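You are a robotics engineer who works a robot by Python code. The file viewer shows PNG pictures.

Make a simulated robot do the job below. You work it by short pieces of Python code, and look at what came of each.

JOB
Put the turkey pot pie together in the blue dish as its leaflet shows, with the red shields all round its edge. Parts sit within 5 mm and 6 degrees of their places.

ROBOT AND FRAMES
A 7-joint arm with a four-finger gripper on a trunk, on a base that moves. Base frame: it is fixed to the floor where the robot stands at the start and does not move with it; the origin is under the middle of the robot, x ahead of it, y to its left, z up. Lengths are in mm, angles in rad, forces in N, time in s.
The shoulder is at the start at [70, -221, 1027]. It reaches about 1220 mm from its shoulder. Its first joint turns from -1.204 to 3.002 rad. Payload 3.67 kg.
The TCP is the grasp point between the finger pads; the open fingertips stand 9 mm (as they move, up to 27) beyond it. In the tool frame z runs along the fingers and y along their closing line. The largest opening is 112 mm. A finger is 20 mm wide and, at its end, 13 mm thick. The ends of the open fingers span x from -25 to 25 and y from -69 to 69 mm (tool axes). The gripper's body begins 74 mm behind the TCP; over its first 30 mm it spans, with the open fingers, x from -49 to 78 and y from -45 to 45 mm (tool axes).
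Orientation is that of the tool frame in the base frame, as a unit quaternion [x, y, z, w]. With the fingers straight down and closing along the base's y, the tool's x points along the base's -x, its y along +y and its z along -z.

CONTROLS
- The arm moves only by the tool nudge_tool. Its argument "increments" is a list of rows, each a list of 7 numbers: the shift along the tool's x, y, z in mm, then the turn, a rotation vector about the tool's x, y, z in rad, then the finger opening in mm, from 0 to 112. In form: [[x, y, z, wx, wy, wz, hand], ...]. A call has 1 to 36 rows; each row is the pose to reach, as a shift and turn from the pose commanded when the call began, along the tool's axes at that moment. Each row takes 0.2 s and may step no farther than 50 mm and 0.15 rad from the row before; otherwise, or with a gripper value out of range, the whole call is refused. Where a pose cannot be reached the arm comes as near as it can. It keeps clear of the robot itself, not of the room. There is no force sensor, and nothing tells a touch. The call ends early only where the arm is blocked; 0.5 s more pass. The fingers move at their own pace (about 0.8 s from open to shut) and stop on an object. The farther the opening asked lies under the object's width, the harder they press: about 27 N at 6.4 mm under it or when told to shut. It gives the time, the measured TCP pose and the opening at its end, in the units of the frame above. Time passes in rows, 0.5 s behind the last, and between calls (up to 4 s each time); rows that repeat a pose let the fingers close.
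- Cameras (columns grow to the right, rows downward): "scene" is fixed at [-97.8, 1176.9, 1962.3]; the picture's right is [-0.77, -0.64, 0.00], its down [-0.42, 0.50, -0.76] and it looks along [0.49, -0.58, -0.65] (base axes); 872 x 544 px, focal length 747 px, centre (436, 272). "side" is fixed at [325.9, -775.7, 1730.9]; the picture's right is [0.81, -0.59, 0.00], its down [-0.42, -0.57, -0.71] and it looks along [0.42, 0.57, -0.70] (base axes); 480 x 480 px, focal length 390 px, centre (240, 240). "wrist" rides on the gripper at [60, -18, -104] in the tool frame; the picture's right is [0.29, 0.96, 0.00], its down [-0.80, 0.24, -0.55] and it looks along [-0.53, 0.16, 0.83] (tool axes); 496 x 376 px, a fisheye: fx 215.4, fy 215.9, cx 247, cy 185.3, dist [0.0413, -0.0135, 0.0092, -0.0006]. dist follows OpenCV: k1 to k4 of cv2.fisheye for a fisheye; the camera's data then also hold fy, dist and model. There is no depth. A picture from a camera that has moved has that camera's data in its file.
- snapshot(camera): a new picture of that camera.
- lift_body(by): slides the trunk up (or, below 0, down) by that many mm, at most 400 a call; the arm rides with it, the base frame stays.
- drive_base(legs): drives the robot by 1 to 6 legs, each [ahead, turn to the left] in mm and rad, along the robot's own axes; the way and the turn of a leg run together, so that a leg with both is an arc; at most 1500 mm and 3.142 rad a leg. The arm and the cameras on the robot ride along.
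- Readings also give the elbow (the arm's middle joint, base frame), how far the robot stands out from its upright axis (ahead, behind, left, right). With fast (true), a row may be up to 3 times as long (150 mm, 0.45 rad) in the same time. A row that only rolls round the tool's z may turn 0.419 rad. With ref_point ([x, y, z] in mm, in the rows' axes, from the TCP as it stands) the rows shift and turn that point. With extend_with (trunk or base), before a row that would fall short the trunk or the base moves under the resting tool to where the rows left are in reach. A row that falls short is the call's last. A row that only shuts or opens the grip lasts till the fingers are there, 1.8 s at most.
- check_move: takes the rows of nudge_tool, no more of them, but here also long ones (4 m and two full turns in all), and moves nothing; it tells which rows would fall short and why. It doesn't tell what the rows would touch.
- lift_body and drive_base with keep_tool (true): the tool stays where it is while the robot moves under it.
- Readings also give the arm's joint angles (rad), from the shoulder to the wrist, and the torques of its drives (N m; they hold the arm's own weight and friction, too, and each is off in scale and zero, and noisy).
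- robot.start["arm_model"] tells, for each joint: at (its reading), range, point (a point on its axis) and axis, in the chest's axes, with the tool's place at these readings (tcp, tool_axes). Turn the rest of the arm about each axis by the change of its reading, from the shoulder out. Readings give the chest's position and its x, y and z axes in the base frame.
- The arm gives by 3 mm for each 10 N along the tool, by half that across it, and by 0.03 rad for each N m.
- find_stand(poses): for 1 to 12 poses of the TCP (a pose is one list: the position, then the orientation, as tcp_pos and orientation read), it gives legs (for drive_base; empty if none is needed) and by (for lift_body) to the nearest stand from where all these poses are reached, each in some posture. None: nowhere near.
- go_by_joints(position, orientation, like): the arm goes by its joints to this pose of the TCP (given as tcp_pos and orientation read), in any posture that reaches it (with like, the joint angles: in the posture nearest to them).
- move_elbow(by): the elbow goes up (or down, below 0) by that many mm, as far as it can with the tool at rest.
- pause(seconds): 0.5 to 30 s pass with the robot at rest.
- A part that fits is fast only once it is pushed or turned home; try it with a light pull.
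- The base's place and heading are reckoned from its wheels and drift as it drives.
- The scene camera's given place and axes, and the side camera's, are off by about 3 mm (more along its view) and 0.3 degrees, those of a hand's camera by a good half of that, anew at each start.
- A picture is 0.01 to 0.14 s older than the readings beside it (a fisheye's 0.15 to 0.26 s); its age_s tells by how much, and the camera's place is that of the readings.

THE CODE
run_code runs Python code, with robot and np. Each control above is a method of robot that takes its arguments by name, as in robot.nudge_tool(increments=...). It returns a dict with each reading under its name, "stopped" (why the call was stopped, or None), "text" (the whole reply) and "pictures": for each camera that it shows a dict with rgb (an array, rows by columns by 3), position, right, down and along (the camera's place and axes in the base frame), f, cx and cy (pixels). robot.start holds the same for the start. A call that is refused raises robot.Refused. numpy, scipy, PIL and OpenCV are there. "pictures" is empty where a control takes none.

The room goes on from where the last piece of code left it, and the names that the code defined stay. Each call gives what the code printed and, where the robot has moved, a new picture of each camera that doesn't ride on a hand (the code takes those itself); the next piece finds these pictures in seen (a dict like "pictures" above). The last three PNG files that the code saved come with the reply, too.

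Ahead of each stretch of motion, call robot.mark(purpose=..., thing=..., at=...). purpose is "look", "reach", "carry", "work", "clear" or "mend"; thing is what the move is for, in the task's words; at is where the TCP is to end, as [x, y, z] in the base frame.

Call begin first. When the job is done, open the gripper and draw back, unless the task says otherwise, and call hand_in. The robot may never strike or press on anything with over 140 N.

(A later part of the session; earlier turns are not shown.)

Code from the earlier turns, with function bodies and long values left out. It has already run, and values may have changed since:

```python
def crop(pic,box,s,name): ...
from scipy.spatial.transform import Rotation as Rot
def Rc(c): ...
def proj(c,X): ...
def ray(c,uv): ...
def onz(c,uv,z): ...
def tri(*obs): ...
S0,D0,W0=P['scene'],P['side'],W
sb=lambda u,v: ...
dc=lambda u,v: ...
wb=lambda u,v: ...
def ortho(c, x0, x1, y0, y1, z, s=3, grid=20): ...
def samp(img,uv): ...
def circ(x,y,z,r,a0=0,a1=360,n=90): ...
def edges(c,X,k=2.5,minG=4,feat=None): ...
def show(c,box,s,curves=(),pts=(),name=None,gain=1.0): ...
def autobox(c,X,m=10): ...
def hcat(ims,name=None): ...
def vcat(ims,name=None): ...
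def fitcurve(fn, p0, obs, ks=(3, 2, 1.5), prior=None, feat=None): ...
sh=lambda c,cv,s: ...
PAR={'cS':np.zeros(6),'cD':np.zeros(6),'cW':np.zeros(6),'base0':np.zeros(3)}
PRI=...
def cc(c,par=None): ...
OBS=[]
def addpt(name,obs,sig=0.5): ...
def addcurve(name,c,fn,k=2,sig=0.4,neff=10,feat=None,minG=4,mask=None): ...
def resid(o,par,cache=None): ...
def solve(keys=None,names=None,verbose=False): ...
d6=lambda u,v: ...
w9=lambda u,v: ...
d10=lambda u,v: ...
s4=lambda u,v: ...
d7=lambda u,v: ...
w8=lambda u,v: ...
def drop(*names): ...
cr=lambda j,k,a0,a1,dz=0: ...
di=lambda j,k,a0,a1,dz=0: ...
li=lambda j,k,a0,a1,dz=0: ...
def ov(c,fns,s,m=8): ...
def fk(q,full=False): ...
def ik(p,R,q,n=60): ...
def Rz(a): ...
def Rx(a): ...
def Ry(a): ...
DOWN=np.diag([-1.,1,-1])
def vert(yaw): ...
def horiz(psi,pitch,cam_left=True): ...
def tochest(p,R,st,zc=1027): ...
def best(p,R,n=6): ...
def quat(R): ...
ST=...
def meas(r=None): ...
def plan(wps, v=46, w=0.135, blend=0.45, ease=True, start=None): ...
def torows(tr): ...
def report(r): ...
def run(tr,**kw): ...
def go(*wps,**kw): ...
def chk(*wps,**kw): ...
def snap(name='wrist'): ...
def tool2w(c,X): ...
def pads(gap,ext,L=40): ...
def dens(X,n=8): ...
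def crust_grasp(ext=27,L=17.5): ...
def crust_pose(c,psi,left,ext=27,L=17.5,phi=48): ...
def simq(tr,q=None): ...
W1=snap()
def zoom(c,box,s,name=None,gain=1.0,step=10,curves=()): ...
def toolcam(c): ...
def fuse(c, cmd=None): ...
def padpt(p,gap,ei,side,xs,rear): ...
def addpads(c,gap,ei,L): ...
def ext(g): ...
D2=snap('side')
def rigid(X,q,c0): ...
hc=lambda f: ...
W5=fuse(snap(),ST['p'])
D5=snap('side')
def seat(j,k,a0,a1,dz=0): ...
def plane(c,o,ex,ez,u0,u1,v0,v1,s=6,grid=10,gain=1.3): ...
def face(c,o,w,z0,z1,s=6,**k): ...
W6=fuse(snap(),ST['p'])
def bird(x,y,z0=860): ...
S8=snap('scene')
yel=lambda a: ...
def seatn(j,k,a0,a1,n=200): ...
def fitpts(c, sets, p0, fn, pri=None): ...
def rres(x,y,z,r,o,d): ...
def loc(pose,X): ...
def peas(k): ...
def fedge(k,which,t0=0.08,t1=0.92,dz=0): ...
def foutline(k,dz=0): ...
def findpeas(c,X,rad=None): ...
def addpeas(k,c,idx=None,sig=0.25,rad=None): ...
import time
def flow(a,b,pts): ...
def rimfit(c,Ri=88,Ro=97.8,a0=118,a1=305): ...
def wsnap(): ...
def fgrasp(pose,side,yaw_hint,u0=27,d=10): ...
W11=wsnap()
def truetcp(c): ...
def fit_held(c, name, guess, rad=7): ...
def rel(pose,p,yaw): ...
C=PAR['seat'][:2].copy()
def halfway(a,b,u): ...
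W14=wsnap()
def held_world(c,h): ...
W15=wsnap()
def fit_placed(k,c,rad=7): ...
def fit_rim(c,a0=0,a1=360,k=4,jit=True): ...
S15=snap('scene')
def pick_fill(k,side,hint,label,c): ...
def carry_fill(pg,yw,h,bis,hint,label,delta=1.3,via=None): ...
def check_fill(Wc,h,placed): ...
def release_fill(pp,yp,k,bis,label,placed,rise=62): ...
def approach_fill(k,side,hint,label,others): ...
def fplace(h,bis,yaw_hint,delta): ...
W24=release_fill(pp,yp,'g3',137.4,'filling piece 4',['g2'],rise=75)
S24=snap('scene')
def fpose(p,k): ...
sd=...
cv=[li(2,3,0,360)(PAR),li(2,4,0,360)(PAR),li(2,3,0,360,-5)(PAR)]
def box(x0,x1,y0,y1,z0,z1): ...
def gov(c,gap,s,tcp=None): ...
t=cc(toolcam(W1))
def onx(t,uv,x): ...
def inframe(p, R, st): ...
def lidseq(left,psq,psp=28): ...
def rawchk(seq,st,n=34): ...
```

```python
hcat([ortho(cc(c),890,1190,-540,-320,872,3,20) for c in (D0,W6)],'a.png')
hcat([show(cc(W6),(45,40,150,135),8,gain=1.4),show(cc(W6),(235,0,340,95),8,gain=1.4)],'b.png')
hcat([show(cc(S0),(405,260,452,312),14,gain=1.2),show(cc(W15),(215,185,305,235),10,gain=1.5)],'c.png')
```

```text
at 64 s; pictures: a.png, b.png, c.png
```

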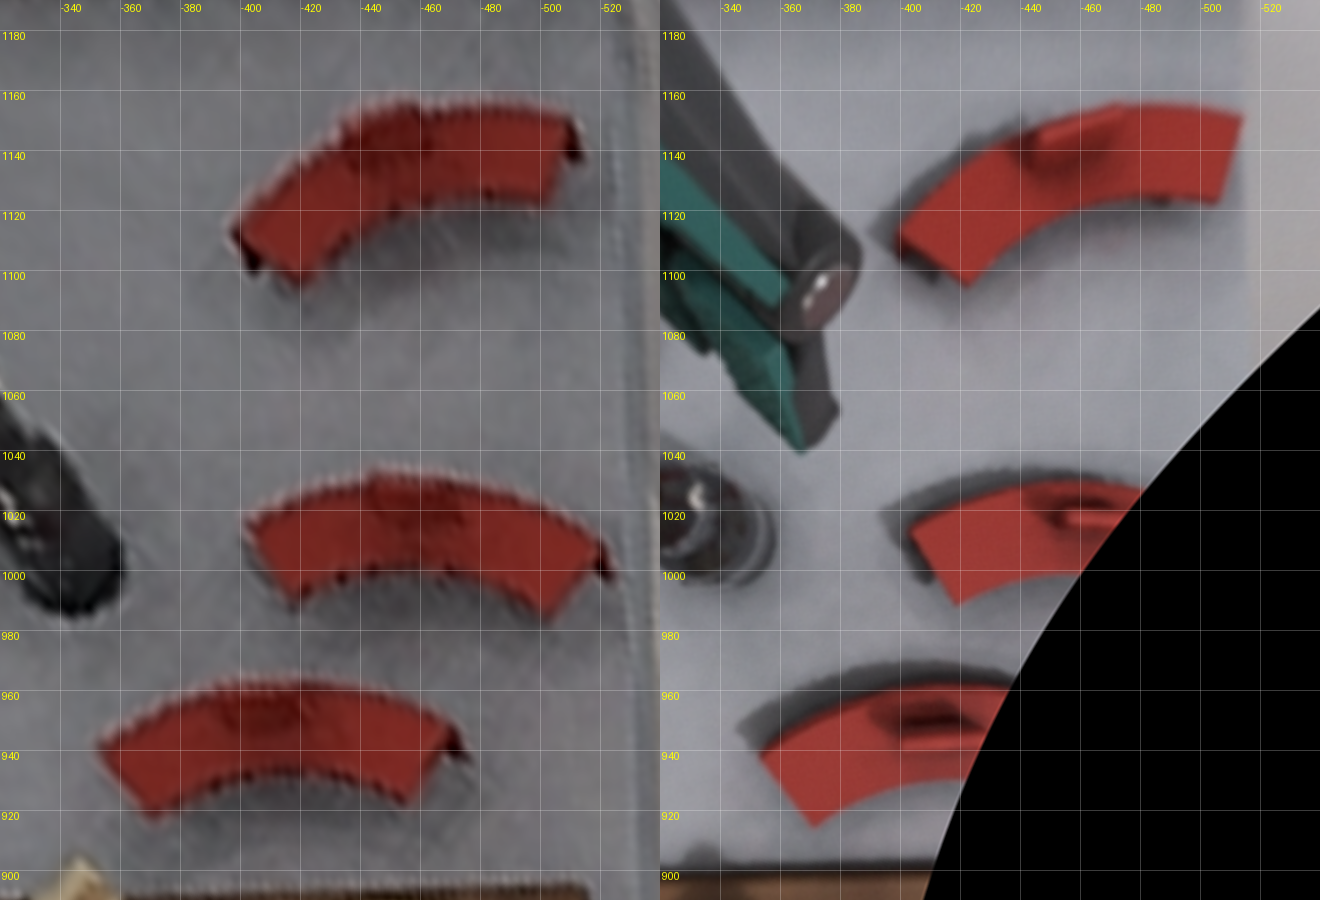

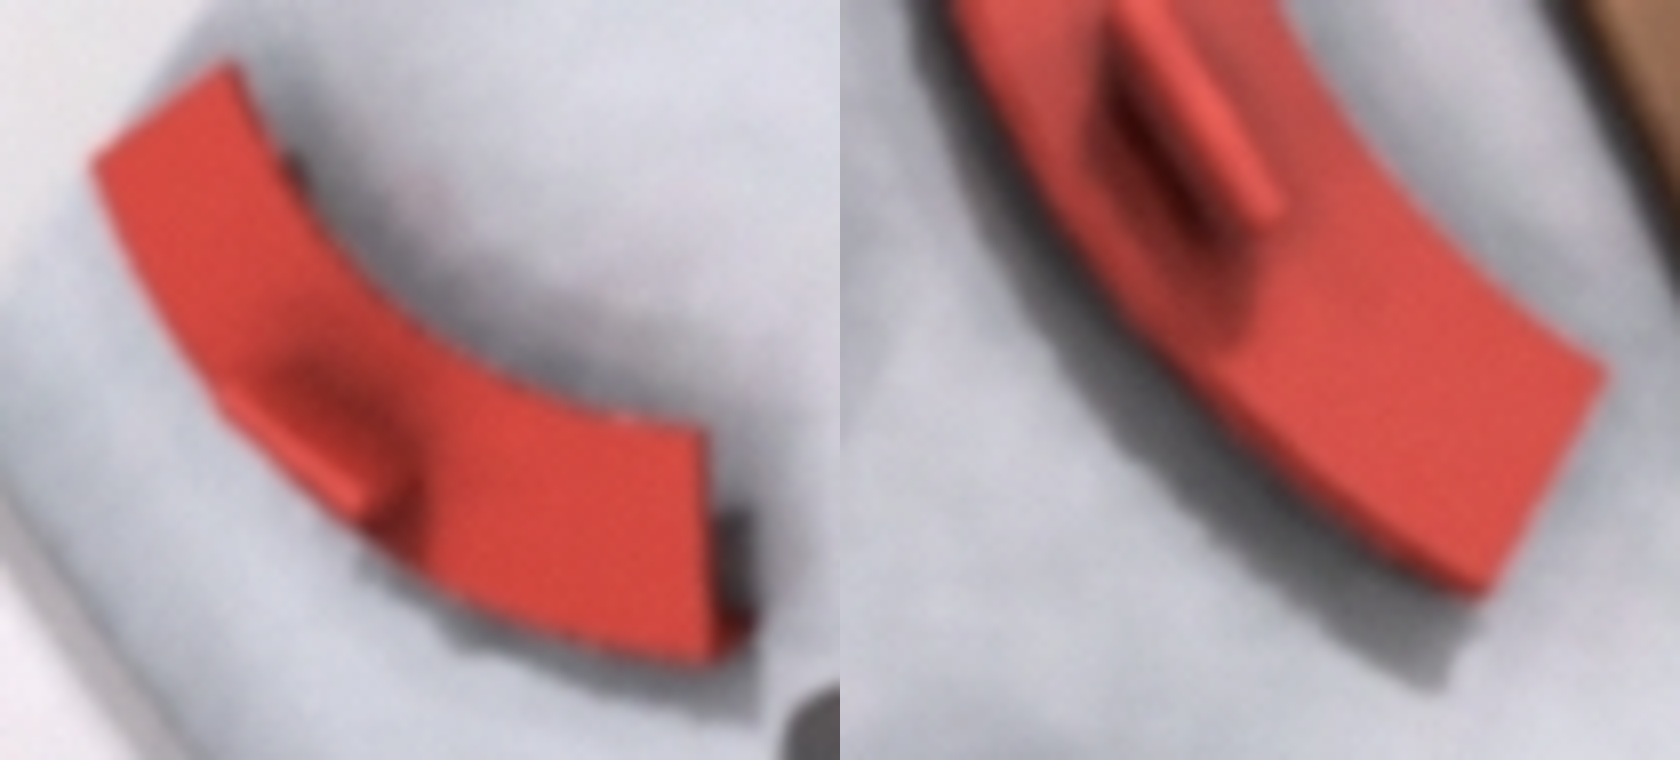

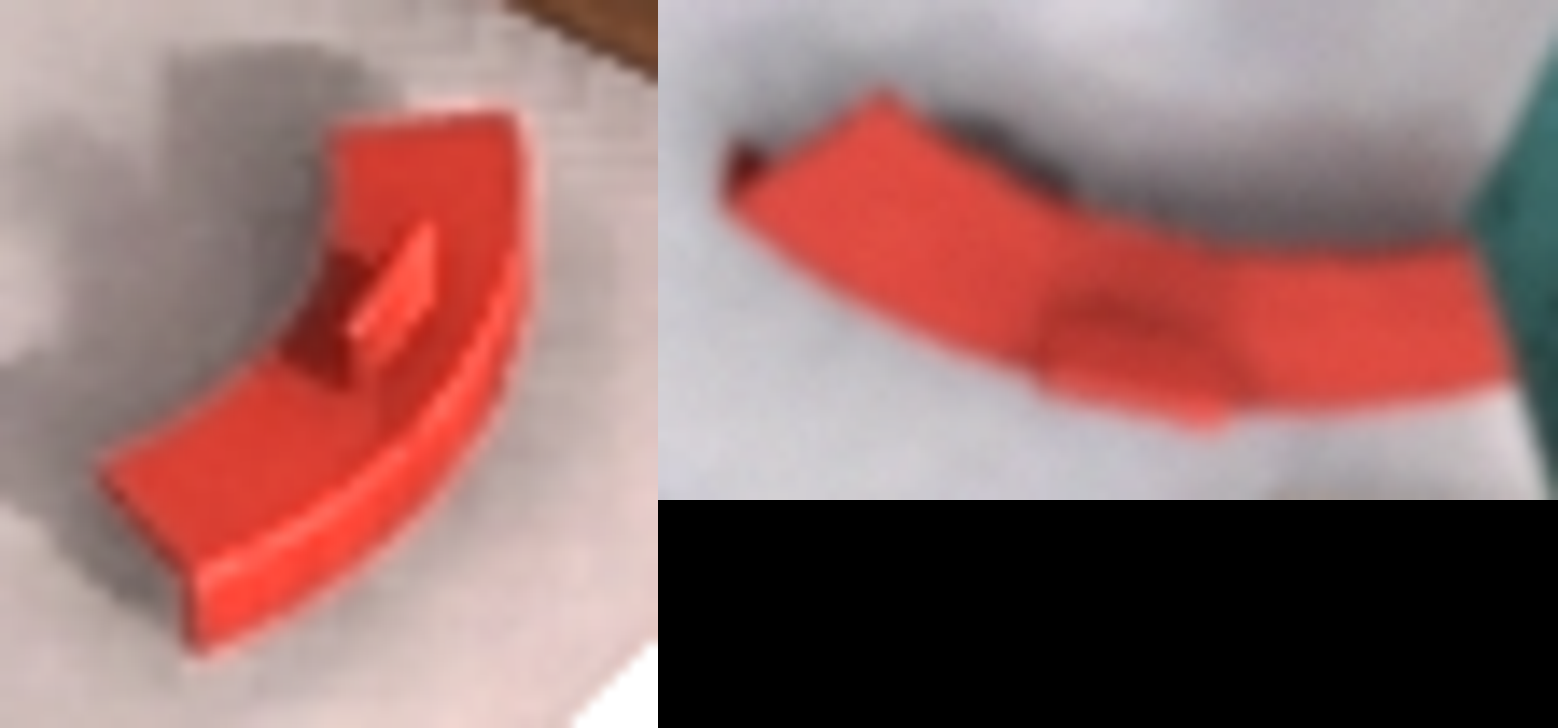

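```python
PAR['ss']=np.array([75,105,34.8,0.]); PRI['ss']=(PAR['ss'].copy(),np.array([10,10,5,.5])); PAR['sz']=np.array([873.])
def spose(p,k): return np.array([p[k][0],p[k][1],p['sz'][0],p[k][2]]) if len(p[k])==3 else p[k]
def slocal(p,which,t0,t1,dz=0,n=24):
    ri,ro,al,g=p['ss']; ai=al-np.degrees(g/ri); ao=al-np.degrees(g/ro); t=np.linspace(t0,t1,n)
    pol=lambda r,a:np.c_[r*np.cos(np.radians(a)),r*np.sin(np.radians(a)),np.full(np.size(a),float(dz))]
    if which=='o': return pol(ro,-ao+2*ao*t)
    if which=='i': return pol(ri,-ai+2*ai*t)
    s=1 if which=='+' else -1; a,b=pol(ri,s*ai),pol(ro,s*ao); return a+(b-a)*t[:,None]
def sedge(k,which,t0=None,t1=None,dz=0):
    if t0 is None: t0,t1=(.04,.96) if which in 'oi' else (.15,.85)
    return lambda p:loc(spose(p,k),slocal(p,which,t0,t1,dz))
def SO(dz=0): return np.vstack([slocal(PAR,'o',0,1,dz),slocal(PAR,'+',1,0,dz),slocal(PAR,'i',1,0,dz),slocal(PAR,'-',0,1,dz)])
TAB=[92,2,14,14]
def STAB(): r,t,l,h=TAB; return box(r-t,r+t,-l,l,0,h)
def soutline(k): return [loc(spose(PAR,k),SO()),loc(spose(PAR,k),STAB())]
def init_sh(k,a,b):
    a,b=np.array(a,float),np.array(b,float); d=(a-b)/np.linalg.norm(a-b); e=np.array([d[1],-d[0]]); PAR[k]=np.r_[(a+b)/2-e*105*np.cos(np.radians(34.8)),np.degrees(np.arctan2(e[1],e[0]))]
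init_sh('s3',(1112,-398),(1151,-513)); init_sh('s2',(1014,-402),(1003,-521)); init_sh('s1',(940,-352),(946,-472))
a=onz(cc(S0),[sb(177,600),sb(322,500)],873); init_sh('s0',a[0,:2],a[1,:2])
a=onz(cc(S0),[(405+515/14,260+115/14),(405+198/14,260+572/14)],873); init_sh('s4',a[0,:2],a[1,:2])
red=lambda a:a[...,0]-(a[...,1]+a[...,2])/2
def isred(c,e,n=None): s=samp(c['rgb'],e); return (s[:,0]>1.25*s[:,1])
def sadd(k,c,spec,kk=2,sig=.4,neff=6):
    out=[]
    for sp in spec:
        w,t0,t1=(sp,None,None) if isinstance(sp,str) else sp
        H,Wd=c['rgb'].shape[:2]
        out.append(addcurve(k+w+str(t0),c,sedge(k,w,t0,t1),kk,sig=sig,neff=neff if w in 'oi' else neff/2,feat=red,minG=8,mask=lambda e:(e[:,1]>3)&(e[:,0]>3)))
    return np.vstack(out)
def snames(*ks): return set(o[0] for o in OBS if o[0][:2] in ks)
for kk in (3,2,1.5):
    for k in ('s0','s1','s2','s3'): sadd(k,D0,[('o',.05,.3),('o',.7,.95),'i','+','-'],min(kk,2),sig=.6); sadd(k,S0,[('o',.05,.3),('o',.7,.95),'i','+','-'],min(kk,2),sig=.6)
    sadd('s4',S0,['i','+','-'],min(kk,2)); sadd('s4',D5,[('i',.05,.3),('i',.7,.95),'+','-'],1.5,sig=.6)
    sadd('s3',W6,[('o',.05,.3),('o',.7,.95),'i','+','-'],kk); sadd('s1',W6,[('i',.45,.95),'+'],kk); sadd('s2',W6,[('i',.6,.95),'+'],kk)
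    sadd('s0',W15,[('o',.05,.3),('i',.05,.75),'-'],kk); sadd('s0',W24,[('o',.05,.3),('o',.7,.95),'i','-'],kk); sadd('s0',W14,[('o',.05,.3),('i',.05,.75),'-'],kk)
    sadd('s1',W11,[('o',.03,.2),'-','+'],kk); sadd('s2',W11,[('o',.03,.25),'-'],kk)
    sd=solve(['ss','sz','s0','s1','s2','s3','s4'],snames('s0','s1','s2','s3','s4'))
for k in ['ss','sz','s0','s1','s2','s3','s4']: print(k,PAR[k],sd[k])
hcat([show(cc(W6),(45,40,150,135),8,soutline('s3'),gain=1.4),show(cc(W6),(235,0,340,95),8,soutline('s1'),gain=1.4)],'b.png')
hcat([show(cc(S0),(405,260,452,312),14,soutline('s4')+[loc(spose(PAR,'s4'),slocal(PAR,'o',0,1,-14))],gain=1.2),show(cc(W14),(210,220,315,270),10,soutline('s0'),gain=1.5)],'c.png')
hcat([show(cc(W11),(235,170,335,270),8,soutline('s1')+soutline('s2'),gain=1.4),show(cc(W5),(110,15,170,95),12,soutline('s1')+soutline('s2')+soutline('s3'),gain=1.4)],'a.png')
```

```text
ss [ 75.594 106.359  34.732   0.169] [1.163 1.124 0.472 0.471]
sz [873.506] [0.218]
s0 [836.526 -66.566   1.329] [1.193 0.343 0.242]
s1 [ 854.907 -418.232    3.664] [1.215 0.436 0.245]
s2 [ 922.918 -457.498   -3.39 ] [1.214 0.478 0.282]
s3 [1047.551 -483.524   18.336] [1.139 0.511 0.206]
s4 [ 767.587  282.498 -164.974] [1.308 1.137 0.649]
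at 64 s; pictures: b.png, c.png, a.png
```

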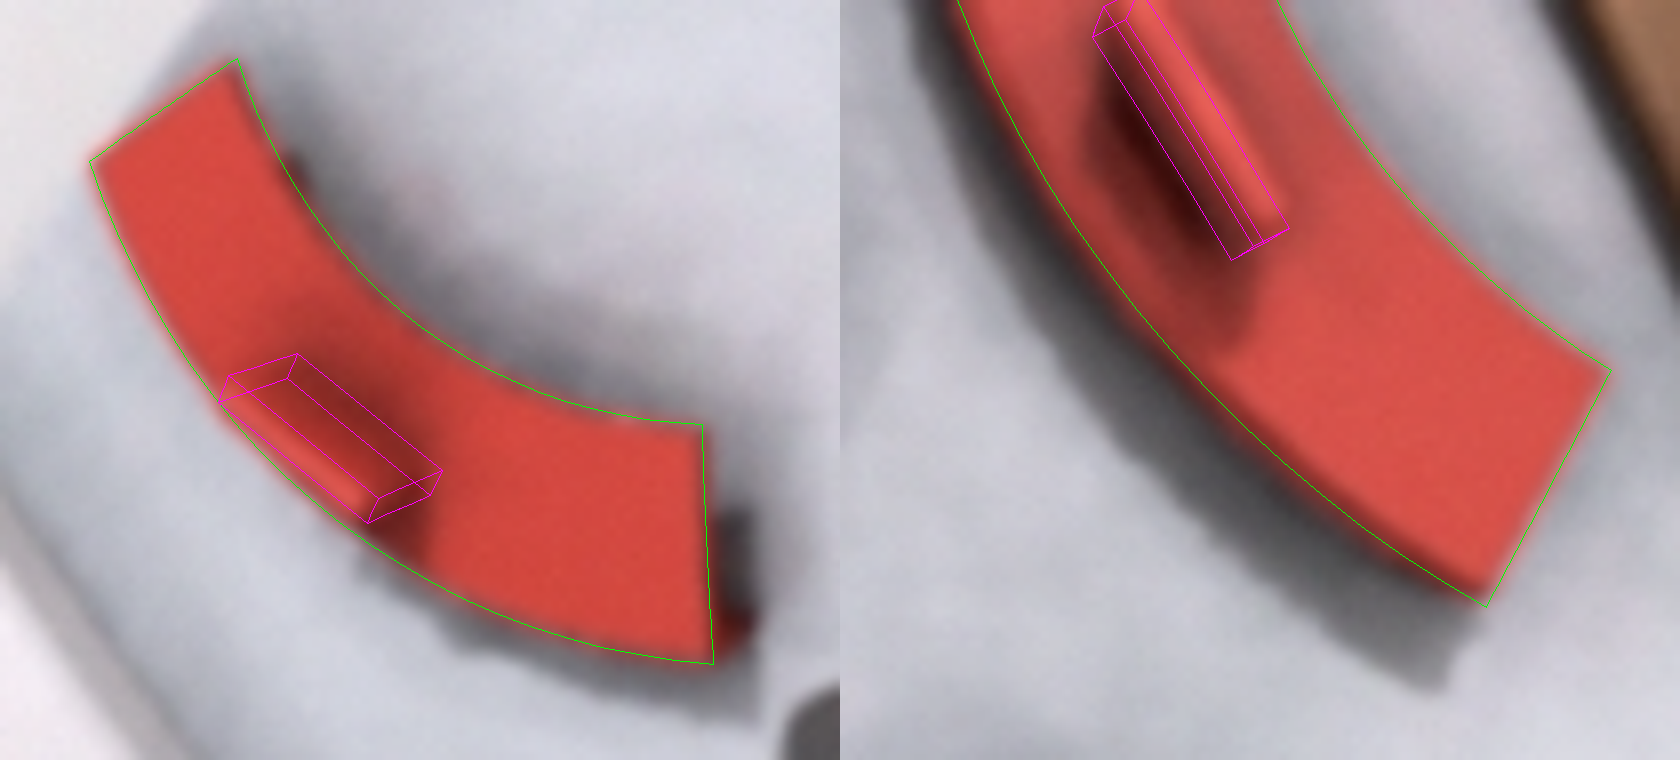

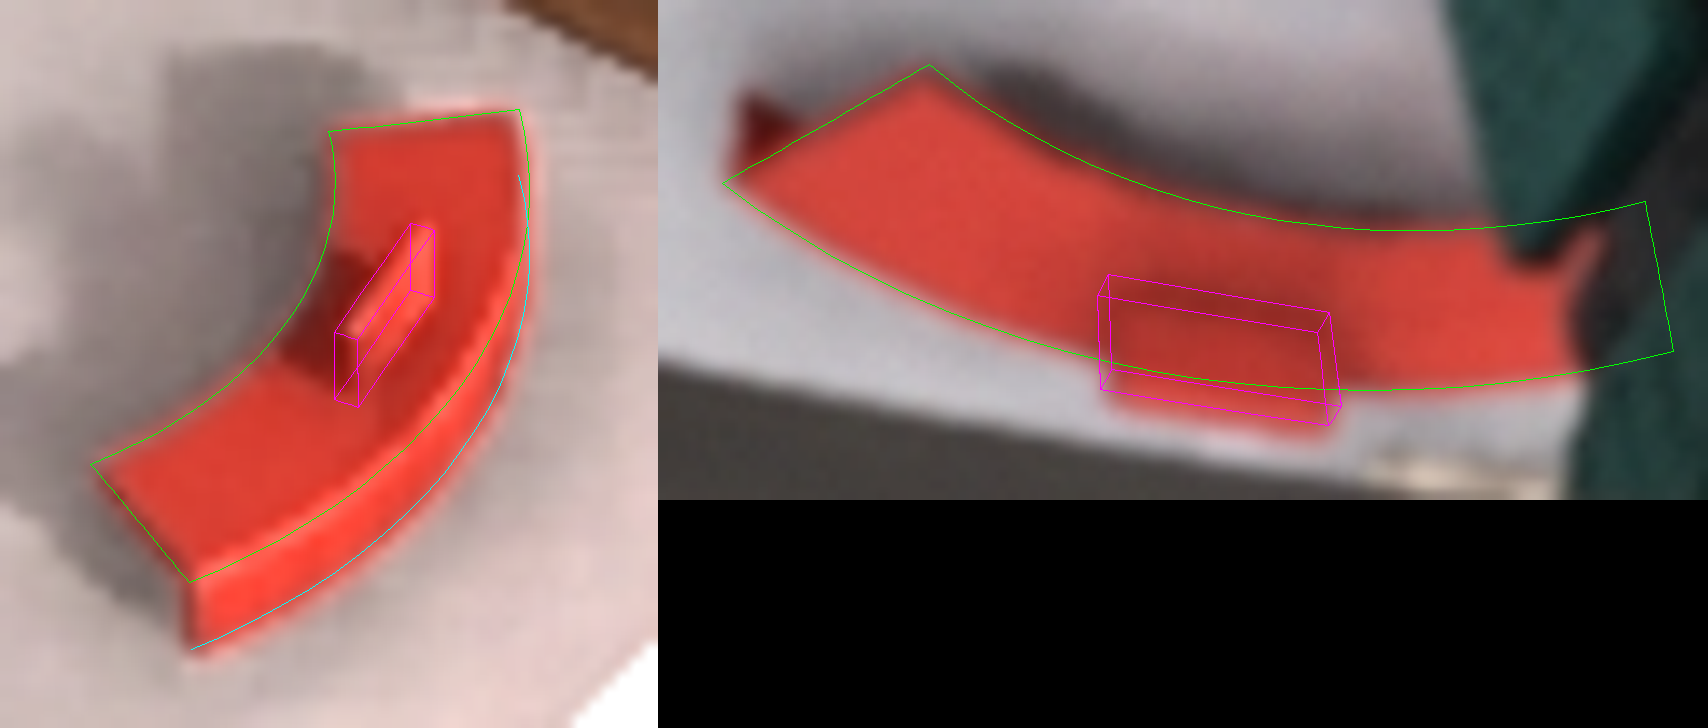

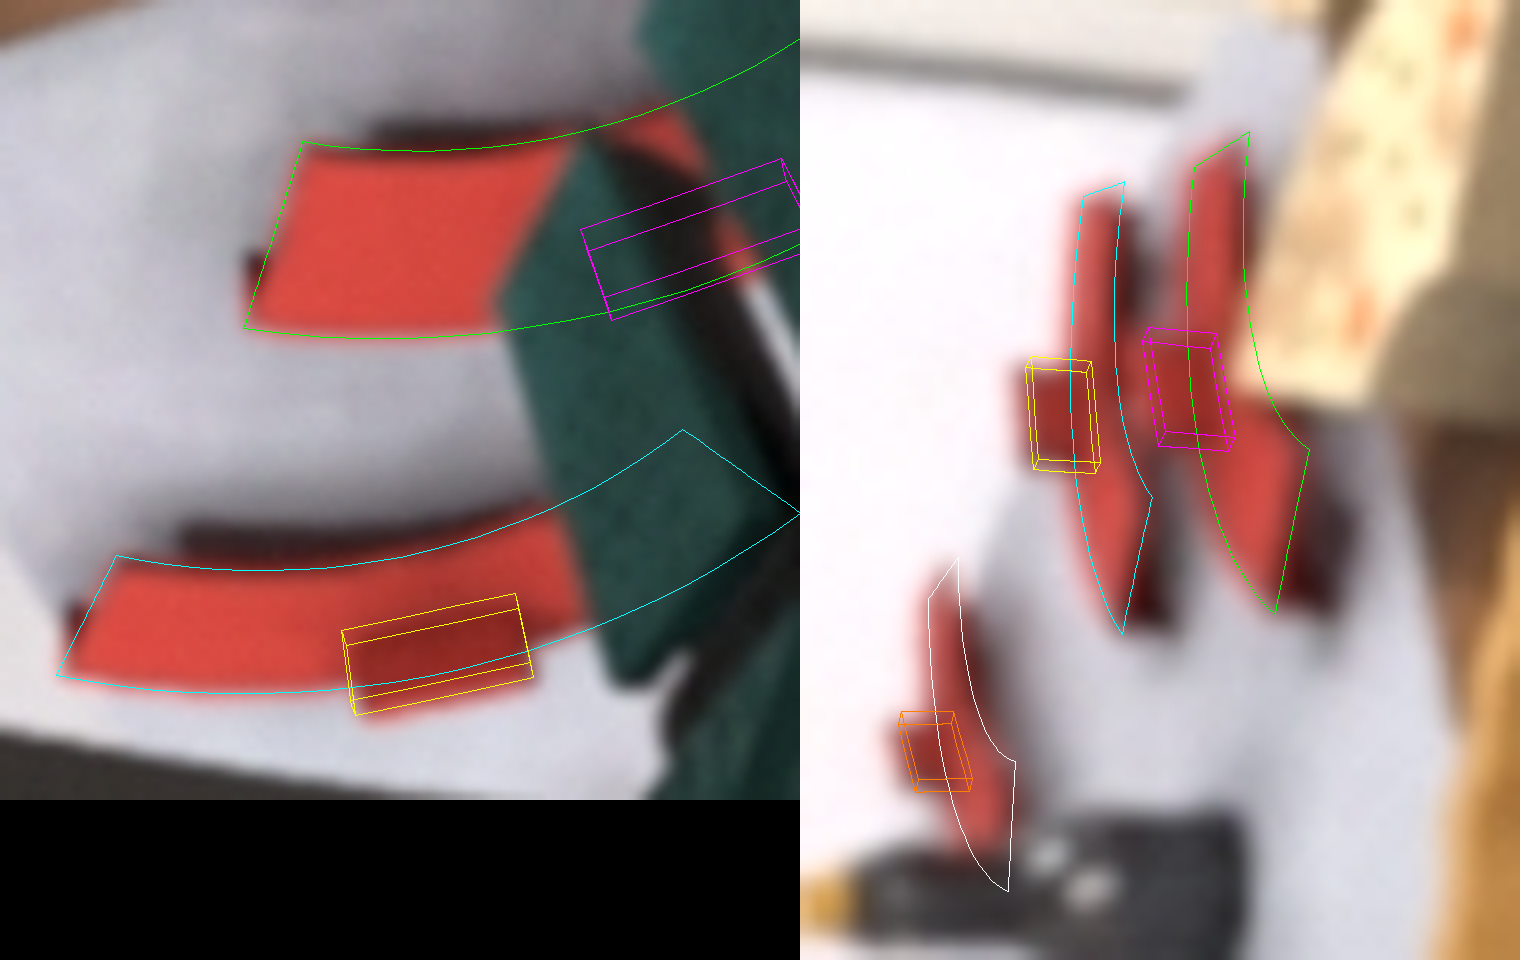

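```python
robot.mark(purpose='reach',thing='top crust (lid)',at=[685.,733.,895.])
r=robot.drive_base(legs=[[75,0.7]],keep_tool=True); ST['r']=r; print(r['text'])
p,R=meas(r); print(p-ST['p'],Rot.from_matrix(R@ST['R'].T).as_rotvec(degrees=True))
```

```text
clock: 68.1
tcp_pos: [710.1, -114.9, 1010.0]
orientation: [0.699, 0.715, 0.0, -0.002]
finger_gap: 89.3
joint angles: [2.911, 0.496, 0.131, 2.049, -0.618, -0.998, 2.251]
joint torques: [26.93, -13.13, 7.89, -8.73, 0.29, -0.21, -0.02]
elbow: [376.8, -370.6, 1467.1]
trunk travel left (down, up): [-475.0, 365.0]
robot x, y, heading: [33.1, 5.7, 0.315]
stands out: [676.0, 280.0, 300.0, 553.0]
chest position: [33.4, 4.2, 1026.2]
chest axes: [[0.9508, 0.3098, -0.0003], [-0.3098, 0.9508, 0.0002], [0.0003, -0.0001, 1.0]]
cut short: leg 1
[ 0.744 -0.014  0.   ] [0.161 0.164 0.197]
at 68 s; pictures: scene, side
```

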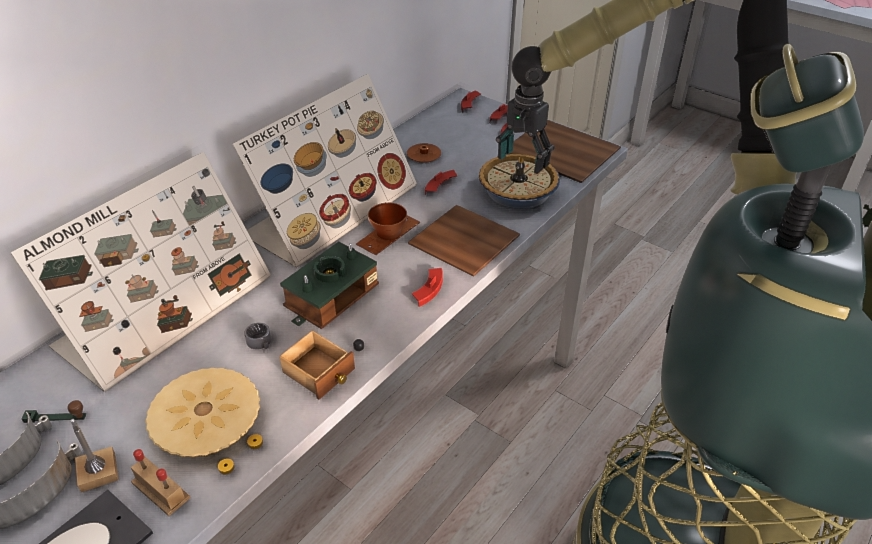

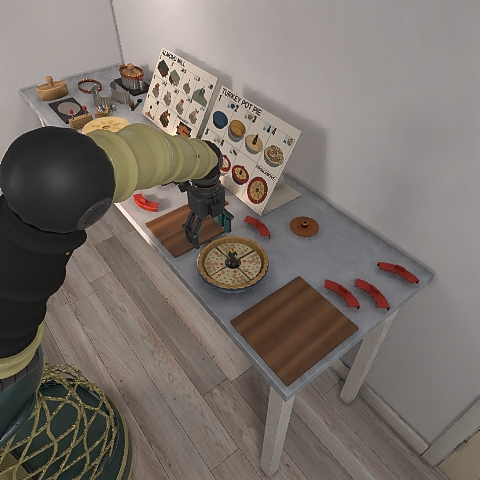

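```python
def after(leg):
    x,y,h=ST['r']['robot x, y, heading']; s,t=leg
    dx,dy=(s,0) if abs(t)<1e-6 else (s*np.sin(t)/t,s*(1-np.cos(t))/t)
    return x+dx*np.cos(h)-dy*np.sin(h),y+dx*np.sin(h)+dy*np.cos(h),h+t
def inframe(p,R,st):
    x,y,h=ST['r']['robot x, y, heading']; Z=Rz(np.degrees(h-st[2]))
    return Z@(np.array(p,float)-[st[0],st[1],st[3]])+[x,y,0],Z@R
def shseq(k,bis,opt=90):
    s=spose(PAR,k); t=loc(s,[92,0,0])[0]+[0,0,29]; q=np.r_[C,945]+92*Rz(bis)[:,0]; b0=s[3]
    return [(t+[0,0,80],vert(b0+opt)),(t,vert(b0+opt)),(t+[0,0,90],vert(b0+opt)),(q+[0,0,50],vert(bis+opt)),(q,vert(bis+opt))]
for leg in [(41,0.385),(70,0.25),(90,0.1),(100,0)]:
    st=(*after(leg),0); print(leg,np.round(st,2))
    for psq in (-59,-104):
        print('   lid',psq,rawchk(lidseq(False,psq)+[(np.r_[760,-60,1020],vert(90))],st))
    print('   far',rawchk([(np.r_[760,-60,1020],vert(0))]+shseq('s3',109.5),st))
    print('   near',rawchk([(np.r_[760,-60,1020],vert(0))]+shseq('s1',-106.5),st))
```

```text
(41, 0.385) [68.71 25.5   0.7   0.  ]
   lid -59 ('would fall short: row 30, 31 (row 30: joint 6, 7 at its end (1 is at the shoulder); short by 10.0 mm and 0.14 rad; another posture of the arm reaches the last pose; )', 31)
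   lid -104 ('would fall short: row 33, 34 (row 33: joint 6, 7 at its end (1 is at the shoulder); short by 5.0 mm and 0.14 rad; another posture of the arm reaches the last pose; )', 34)
   far ('would fall short: row 14, 15, 16, 17, 18, 19, 20 (row 14: joint 7 at its end (1 is at the shoulder); short by 15.0 mm and 1.326 rad; another posture of the arm reaches the last pose; )', 20)
   near ('every row is in reach', 20)
(70, 0.25) [96.27 35.44  0.56  0.  ]
   lid -59 ('would fall short: row 30, 31 (row 30: joint 7 at its end (1 is at the shoulder); short by 8.0 mm and 0.105 rad; another posture of the arm reaches the last pose; )', 31)
   lid -104 ('would fall short: row 14, 32, 33 (row 14: joint 2, 6 at its end (1 is at the shoulder); short by 33.0 mm and 2.391 rad; another posture of the arm reaches the last pose; )', 33)
   far ('would fall short: row 13, 14, 15, 16, 21 (row 13: joint 7 at its end (1 is at the shoulder); short by 6.0 mm and 0.541 rad; another posture of the arm reaches the last pose; )', 21)
   near ('every row is in reach', 21)
(90, 0.1) [117.14  37.81   0.42   0.  ]
   lid -59 ("would fall short: row 15, 16, 17, 18, 29, 30 (row 15: the arm would meet the robot's body; short by 27.0 mm and 1.85 rad; another posture of the arm reaches the last pose; )", 30)
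   lid -104 ("would fall short: row 15, 16, 17, 18, 19, 20, 33 (row 15: the arm would meet the robot's body; short by 33.0 mm and 2.182 rad; another posture of the arm reaches the last pose; )", 33)
   far ('would fall short: row 12, 13, 14, 15, 16, 19, 20, 21 (row 12: joint 7 at its end (1 is at the shoulder); short by 9.0 mm and 0.611 rad; another posture of the arm reaches the last pose; )', 21)
   near ('every row is in reach', 21)
(100, 0) [128.18  36.68   0.32   0.  ]
   lid -59 ("would fall short: row 16, 17, 18, 19, 30 (row 16: the arm would meet the robot's body; short by 24.0 mm and 1.641 rad; another posture of the arm reaches the last pose; )", 30)
   lid -104 ('would fall short: row 15, 16, 17, 18, 19, 20, 21, 33 (row 15: joint 2, 6 at its end (1 is at the shoulder); short by 33.0 mm and 2.409 rad; another posture of the arm reaches the last pose; )', 33)
   far ('would fall short: row 13, 14, 15, 16, 17, 20, 21, 22 (row 13: joint 7 at its end (1 is at the shoulder); short by 8.0 mm and 0.628 rad; another posture of the arm reaches the last pose; )', 22)
   near ('would fall short: row 13, 14, 15, 22 (row 13: joint 7 at its end (1 is at the shoulder); short by 4.0 mm and 0.401 rad; another posture of the arm reaches the last pose; )', 22)
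at 68 s; pictures: scene, side
```

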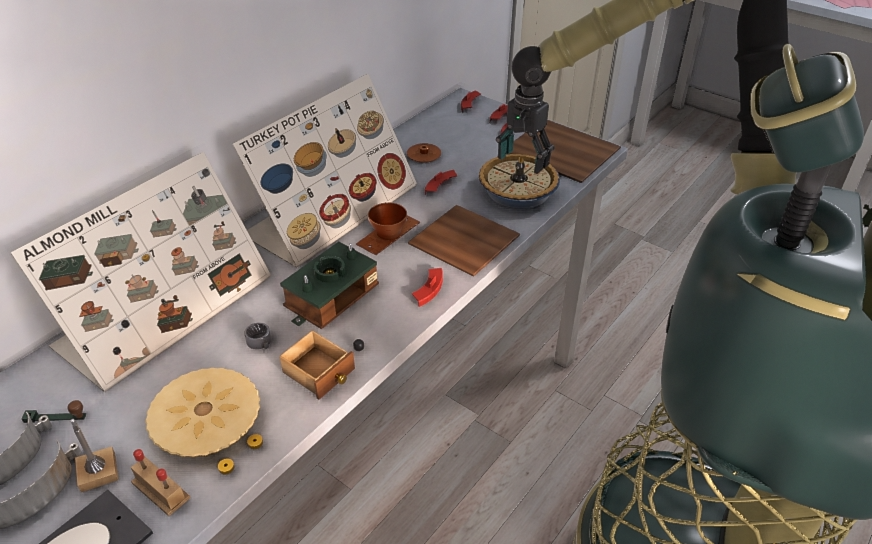

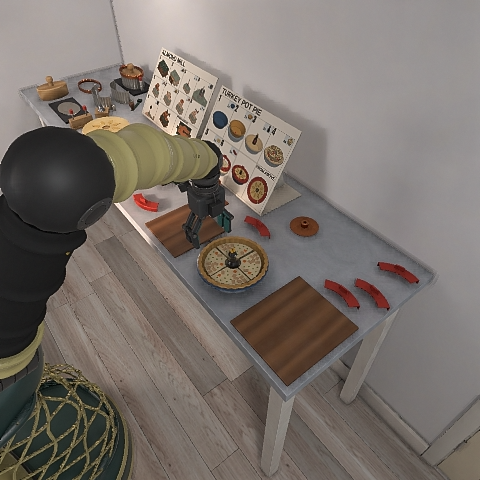

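```python
def YP(yaw,tilt):
    # camera on the right: vertical yaw, then tilted about the tool's x by 'tilt' degrees from straight down
    return horiz(yaw-90,90-tilt,False)
print(np.abs(YP(30,0)-vert(30)).max())
st=(*after((41,0.385)),0)
def back(p,R,st):
    x,y,h=ST['r']['robot x, y, heading']; Z=Rz(np.degrees(st[2]-h)); return Z@(np.array(p)-[x,y,0])+[st[0],st[1],0],Z@R
p1,R1=back(ST['p'],ST['R'],st); print(p1,np.degrees(np.arctan2(-R1[1,0],-R1[0,0])))
seq=[([730,330,1080],YP(0,0)),([660,500,1060],YP(70,25))]+lidseq(False,-59)
def showsim(seq,st):
    w=[(*inframe(p,R,st),20) for p,R in seq]; tr=plan(w,blend=0,ease=False); s=simq(tr)
    for i in range(0,len(s),4): print(i,back(tr[i][0],tr[i][1],st)[0].round(),s[i].round(2))
    print(s[-1].round(2))
showsim(seq,st)
print(rawchk(seq+[([760,-60,1020],vert(90))],st))
```

```text
2.7755575615628914e-16
[ 740.752  167.718 1010.   ] -66.84179034110021
0 [ 740.  186. 1018.] [ 2.89  0.5   0.19  2.02 -0.63 -1.03  2.16  0.  ]
4 [ 735.  260. 1050.] [ 2.77  0.53  0.41  1.9  -0.68 -1.15  1.77  0.  ]
8 [ 728.  334. 1080.] [ 2.64  0.5   0.61  1.77 -0.72 -1.27  1.34  0.  ]
12 [ 700.  404. 1071.] [ 2.54  0.35  0.72  1.7  -0.84 -1.35  1.    0.  ]
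16 [ 671.  474. 1063.] [ 2.48  0.22  0.81  1.64 -0.99 -1.39  0.64  0.  ]
20 [ 653.  555. 1019.] [ 2.45  0.04  0.78  1.68 -1.31 -1.24  0.58  0.01]
24 [642. 641. 953.] [ 2.41 -0.22  0.64  1.71 -1.8  -1.09  0.82  0.01]
28 [677. 727. 897.] [ 2.24 -0.38  0.44  1.56 -2.21 -1.07  0.98  0.01]
32 [ 681.  676. 1011.] [ 2.41 -0.39  0.44  1.67 -2.18 -1.24  1.03  0.  ]
36 [ 665.  496. 1013.] [ 2.54 -0.34  0.47  1.97 -1.9  -1.47  1.11  0.  ]
40 [ 652.  316. 1015.] [ 2.62 -0.27  0.45  2.22 -1.64 -1.61  1.22  0.  ]
44 [ 673.  136. 1010.] [ 2.64 -0.15  0.28  2.4  -1.51 -1.65  1.35  0.01]
48 [ 694.  -44. 1006.] [ 2.64  0.01 -0.03  2.5  -1.52 -1.63  1.43  0.01]
52 [698. -78. 933.] [ 2.64  0.19 -0.06  2.51 -1.55 -1.46  1.46  0.01]
56 [675. -40. 960.] [ 2.9   0.33  0.03  2.5  -1.37 -1.33  1.2   0.01]
[ 2.9   0.33  0.03  2.5  -1.37 -1.33  1.2   0.01]
('would fall short: row 33, 34 (row 33: joint 6, 7 at its end (1 is at the shoulder); short by 10.0 mm and 0.14 rad; another posture of the arm reaches the last pose; )', 34)
at 68 s; pictures: scene, side
```

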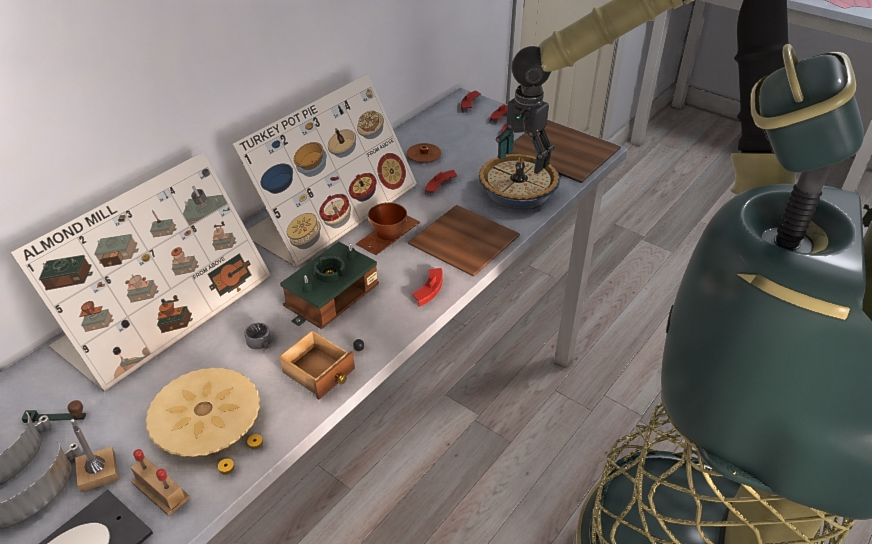

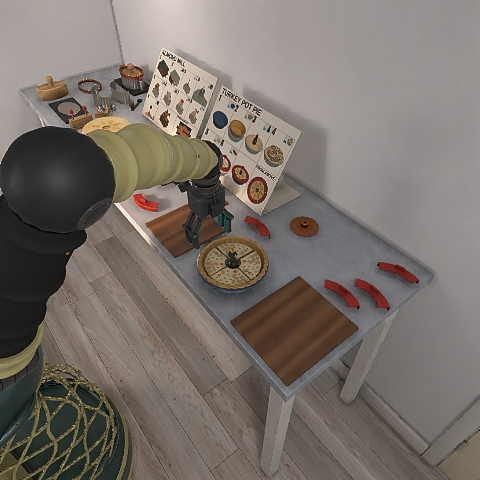

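```python
import re
def probe(seq,st,n=18):
    w=[(*inframe(p,R,st),20) for p,R in seq]; tr=plan(w,blend=0,ease=False); k=int(np.ceil(len(tr)/n)); tr2=tr[::-1][::k][::-1]; p,R,g=tr2[-1]; out=[]
    for sg in (1,-1):
        t=robot.check_move(increments=torows(tr2+[(p,R@Rot.from_rotvec([0,0,sg*0.3*i]).as_matrix(),g) for i in range(1,37-len(tr2)) if i<=15]))['text']
        m=re.search(r'\(row (\d+): ([^;]*);',t); out.append((round((int(m.group(1))-len(tr2))*0.3*sg,1),m.group(2)[:22]) if m else None)
    return out
pre=[([730,330,1080],YP(0,0)),([660,500,1060],YP(70,25))]
L=lidseq(False,-90)
for n in (0,2,3,4,5,6,8):
    try: print(n,probe(pre+L[:n],st))
    except Exception as ex: print(n,str(ex)[:100])
```

```text
0 [(3.0, 'the arm would meet the'), (-0.9, 'the arm would meet the')]
2 [None, None]
3 [None, None]
4 [None, (-1.2, 'joint 6, 7 at its end ')]
5 [(4.5, 'joint 1, 5 at its end '), (-1.5, 'joint 6, 7 at its end ')]
6 [(4.5, 'joint 6, 7 at its end '), (-1.5, 'joint 6, 7 at its end ')]
8 [(4.5, 'joint 6, 7 at its end '), (-1.5, 'joint 6, 7 at its end ')]
at 68 s; pictures: scene, side
```

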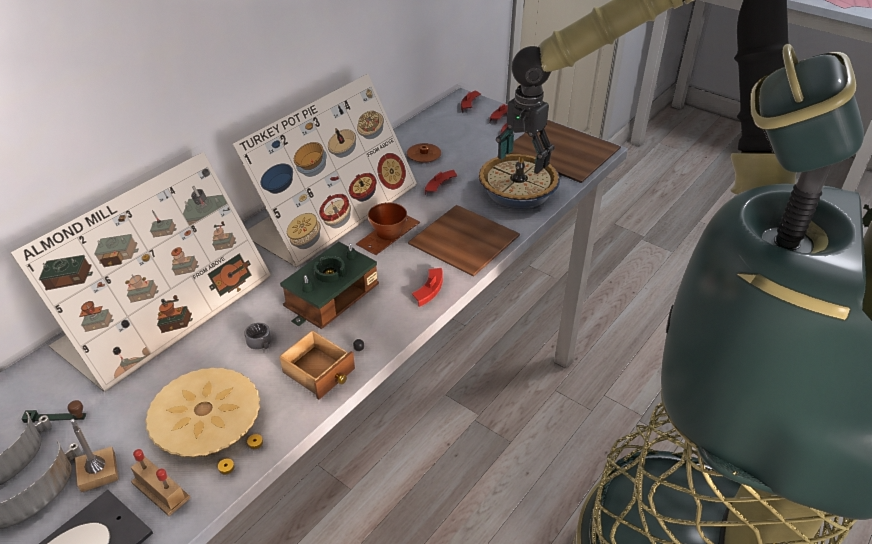

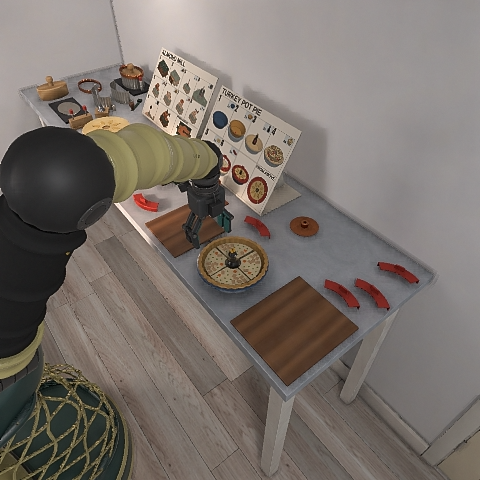

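```python
robot.mark(purpose='reach',thing='top crust (lid)',at=[685.,733.,895.])
r=robot.drive_base(legs=[[41,0.385]]); ST['r']=r; print(r['text'])
ST['base']='b1'; PAR['b1']=np.zeros(3); PRI['b1']=(np.zeros(3),np.array([15,15,.03]))
time.sleep(.7); W25=snap(); fuse(W25); ST['p'],ST['R']=W25['tcp']; print(ST['p'],Rot.from_matrix(ST['R']@DOWN.T).as_rotvec(degrees=True))
k=cc(W25); show(k,(0,0,496,376),3,soutline('s4')+soutline('s0')+[seat(2,3,0,360)(PAR),dens([PAR['cb3'],PAR['cb1'],PAR['cb2']])],name='a.png')
```

```text
clock: 69.7
tcp_pos: [740.3, 166.9, 1010.0]
orientation: [0.548, 0.836, 0.001, -0.001]
finger_gap: 89.3
joint angles: [2.913, 0.494, 0.129, 2.051, -0.616, -0.998, 2.25]
joint torques: [26.48, -12.35, 7.06, -8.75, 0.06, -0.02, -0.1]
elbow: [526.4, -195.6, 1466.7]
trunk travel left (down, up): [-475.0, 365.0]
robot x, y, heading: [64.9, 22.6, 0.698]
stands out: [675.0, 280.0, 300.0, 553.0]
chest position: [67.8, 24.2, 1026.8]
chest axes: [[0.7649, 0.6441, 0.0006], [-0.6441, 0.7649, 0.0008], [0.0001, -0.001, 1.0]]
[ 741.556  166.875 1010.882] [  0.031   0.129 -66.457]
at 70 s; pictures: scene, side, a.png
```

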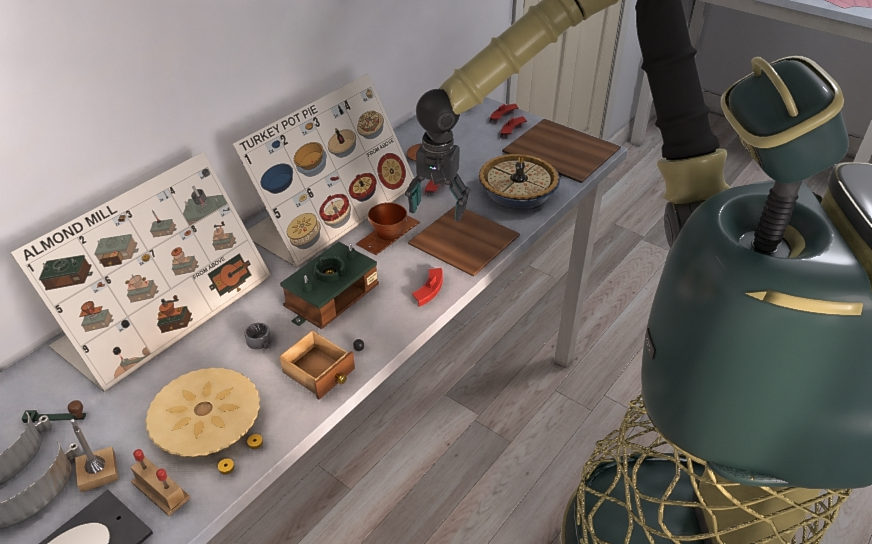

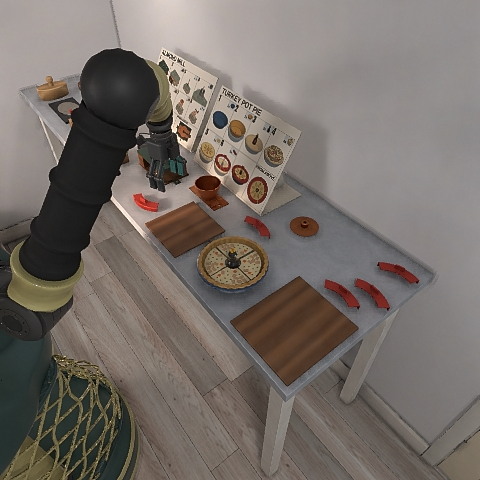

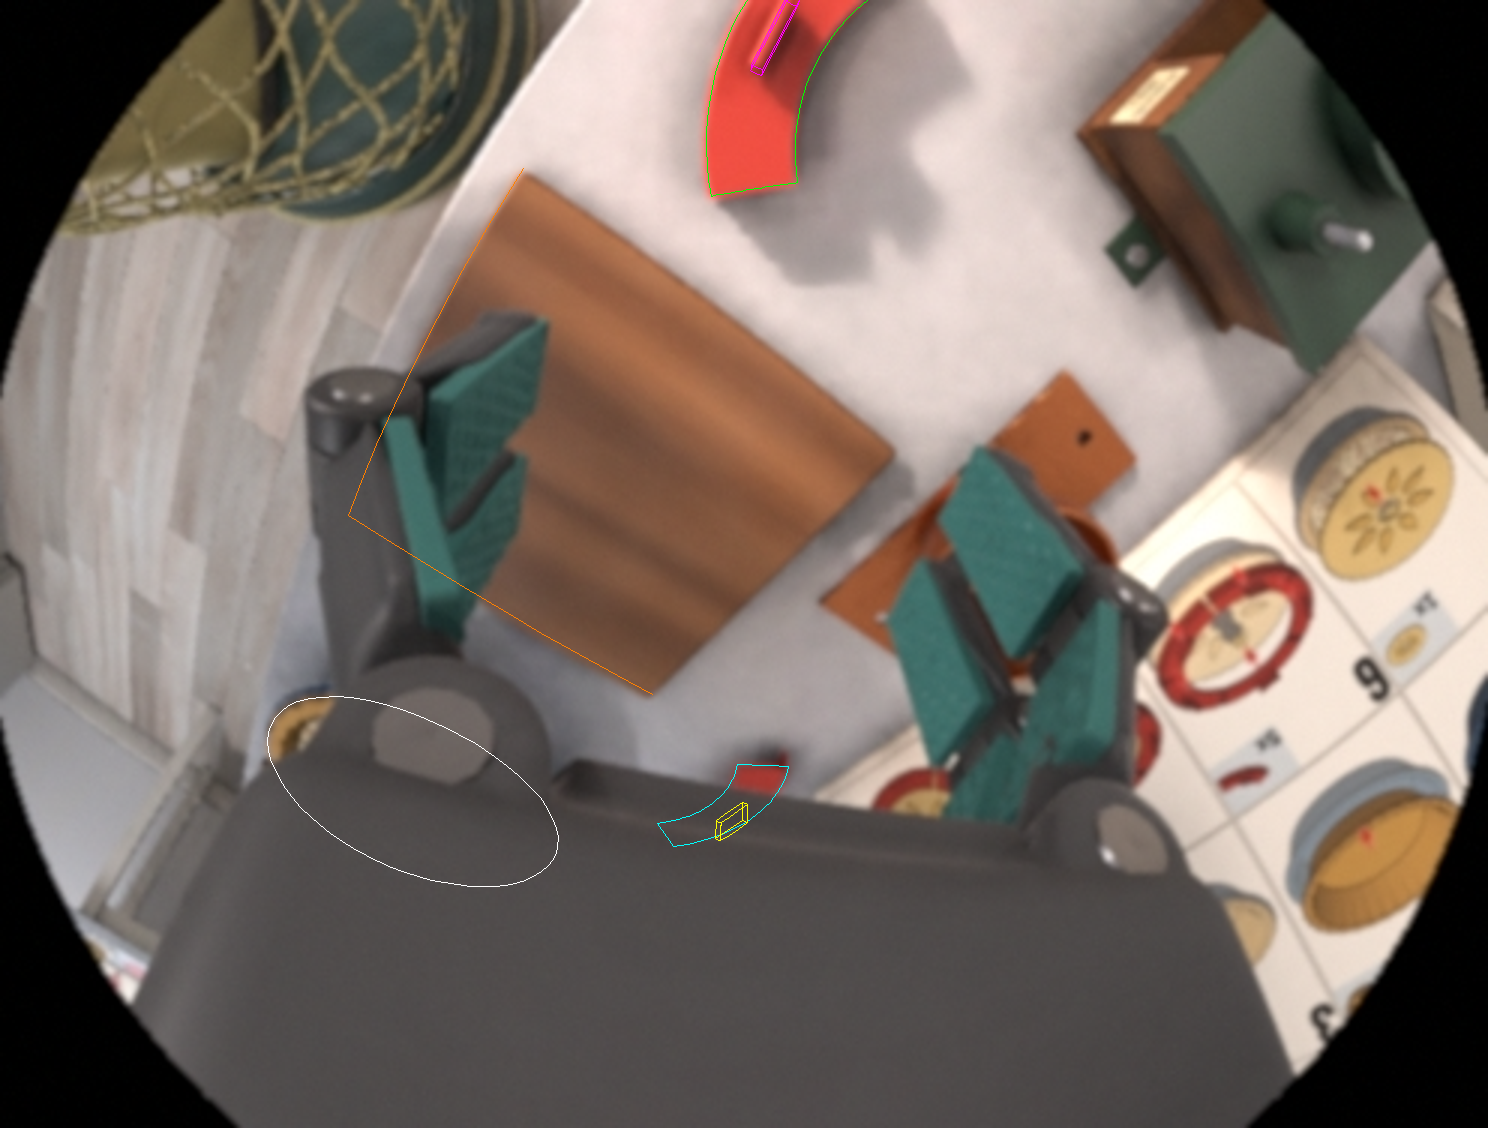

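```python
addpt('cb2',[(W25,(527/3,169/3))],.7); addpt('cb3',[(W25,(654/3,697/3))],.7)
sadd('s4',W25,[('o',.62,.96),('i',.55,.96),'+'],2); sadd('s0',W25,['+'],2); addcurve('se_o',W25,seatn(2,3,115,185),2,feat=yel,neff=4)
sd=solve(['b1',W25['jit'],'s4'],snames('s4','s0')|{'cb2','cb3','se_o'}); print(PAR['b1'],sd['b1'],PAR['s4'])
def toodo(p,R=None):
    b=PAR['b1']; Z=Rz(-np.degrees(b[2])); o=np.array([750,-168,0.]); q=Z@(np.array(p,float)-o-[b[0],b[1],0])+o
    return q if R is None else (q,Z@R)
def lidgrasp(psi=28,th=11,lat=-13,d=20,gap=24,cl=2.5,thick=5):
    x,y,zt,Ro=PAR['lid'][:4]; R=horiz(psi,th,False); E=np.array([x,y,zt-thick-cl+gap/2/np.cos(np.radians(th))])+Rz(psi)@[-np.sqrt(Ro**2-lat**2),lat,0]
    return E+R[:,2]*(d/np.cos(np.radians(th))-26.8),R
gl,Rl=lidgrasp(); print(gl)
w=[([690,350,1045],YP(5,8),60),([630,560,1010],YP(80,42),36),(toodo(gl-65*Rl[:,2]+[0,0,22]),Rl,24)]
chk(*w,(toodo(gl-30*Rl[:,2]),Rl,24),(toodo(gl),Rl,24))
robot.mark(purpose='reach',thing='top crust (lid)',at=list(map(float,gl)))
go(*w)
W26=wsnap(); S26=snap('scene'); D26=snap('side')
nut=lambda k:circ(*PAR[k][:2],867.5,13.5)
cv=[li(2,3,0,360)(PAR),li(2,3,0,360,-5)(PAR),li(2,4,0,360)(PAR),nut('nut1'),nut('nut2')]
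show(cc(W26),(0,0,496,376),3,cv,name='a.png')
```

```text
[-0.439  1.07  -0.002] [1.111 1.023 0.002] [ 767.509  282.509 -164.689]
[685.821 732.943 894.907]
30 rows: every row is in reach
t 76.0 stopped None tcp [627.3 703.3 927.3] err [-1.2  1.6 -2. ] [-0.2   0.13 -0.13] gap 23.9 
 q [2.255, -0.239, 0.656, 1.681, -2.25, -1.241, 0.862] tq [45.04, 17.24, 4.3, -8.69, -1.05, -1.47, 0.09] elbow [484.6, 270.4, 1321.5] chest [68.7, 26.6, 1026.6]
cam-cmd [ 0.3  1.5 -0.8] read-cmd [-1.2  1.6 -2. ]
at 76 s; pictures: scene, side, a.png
```

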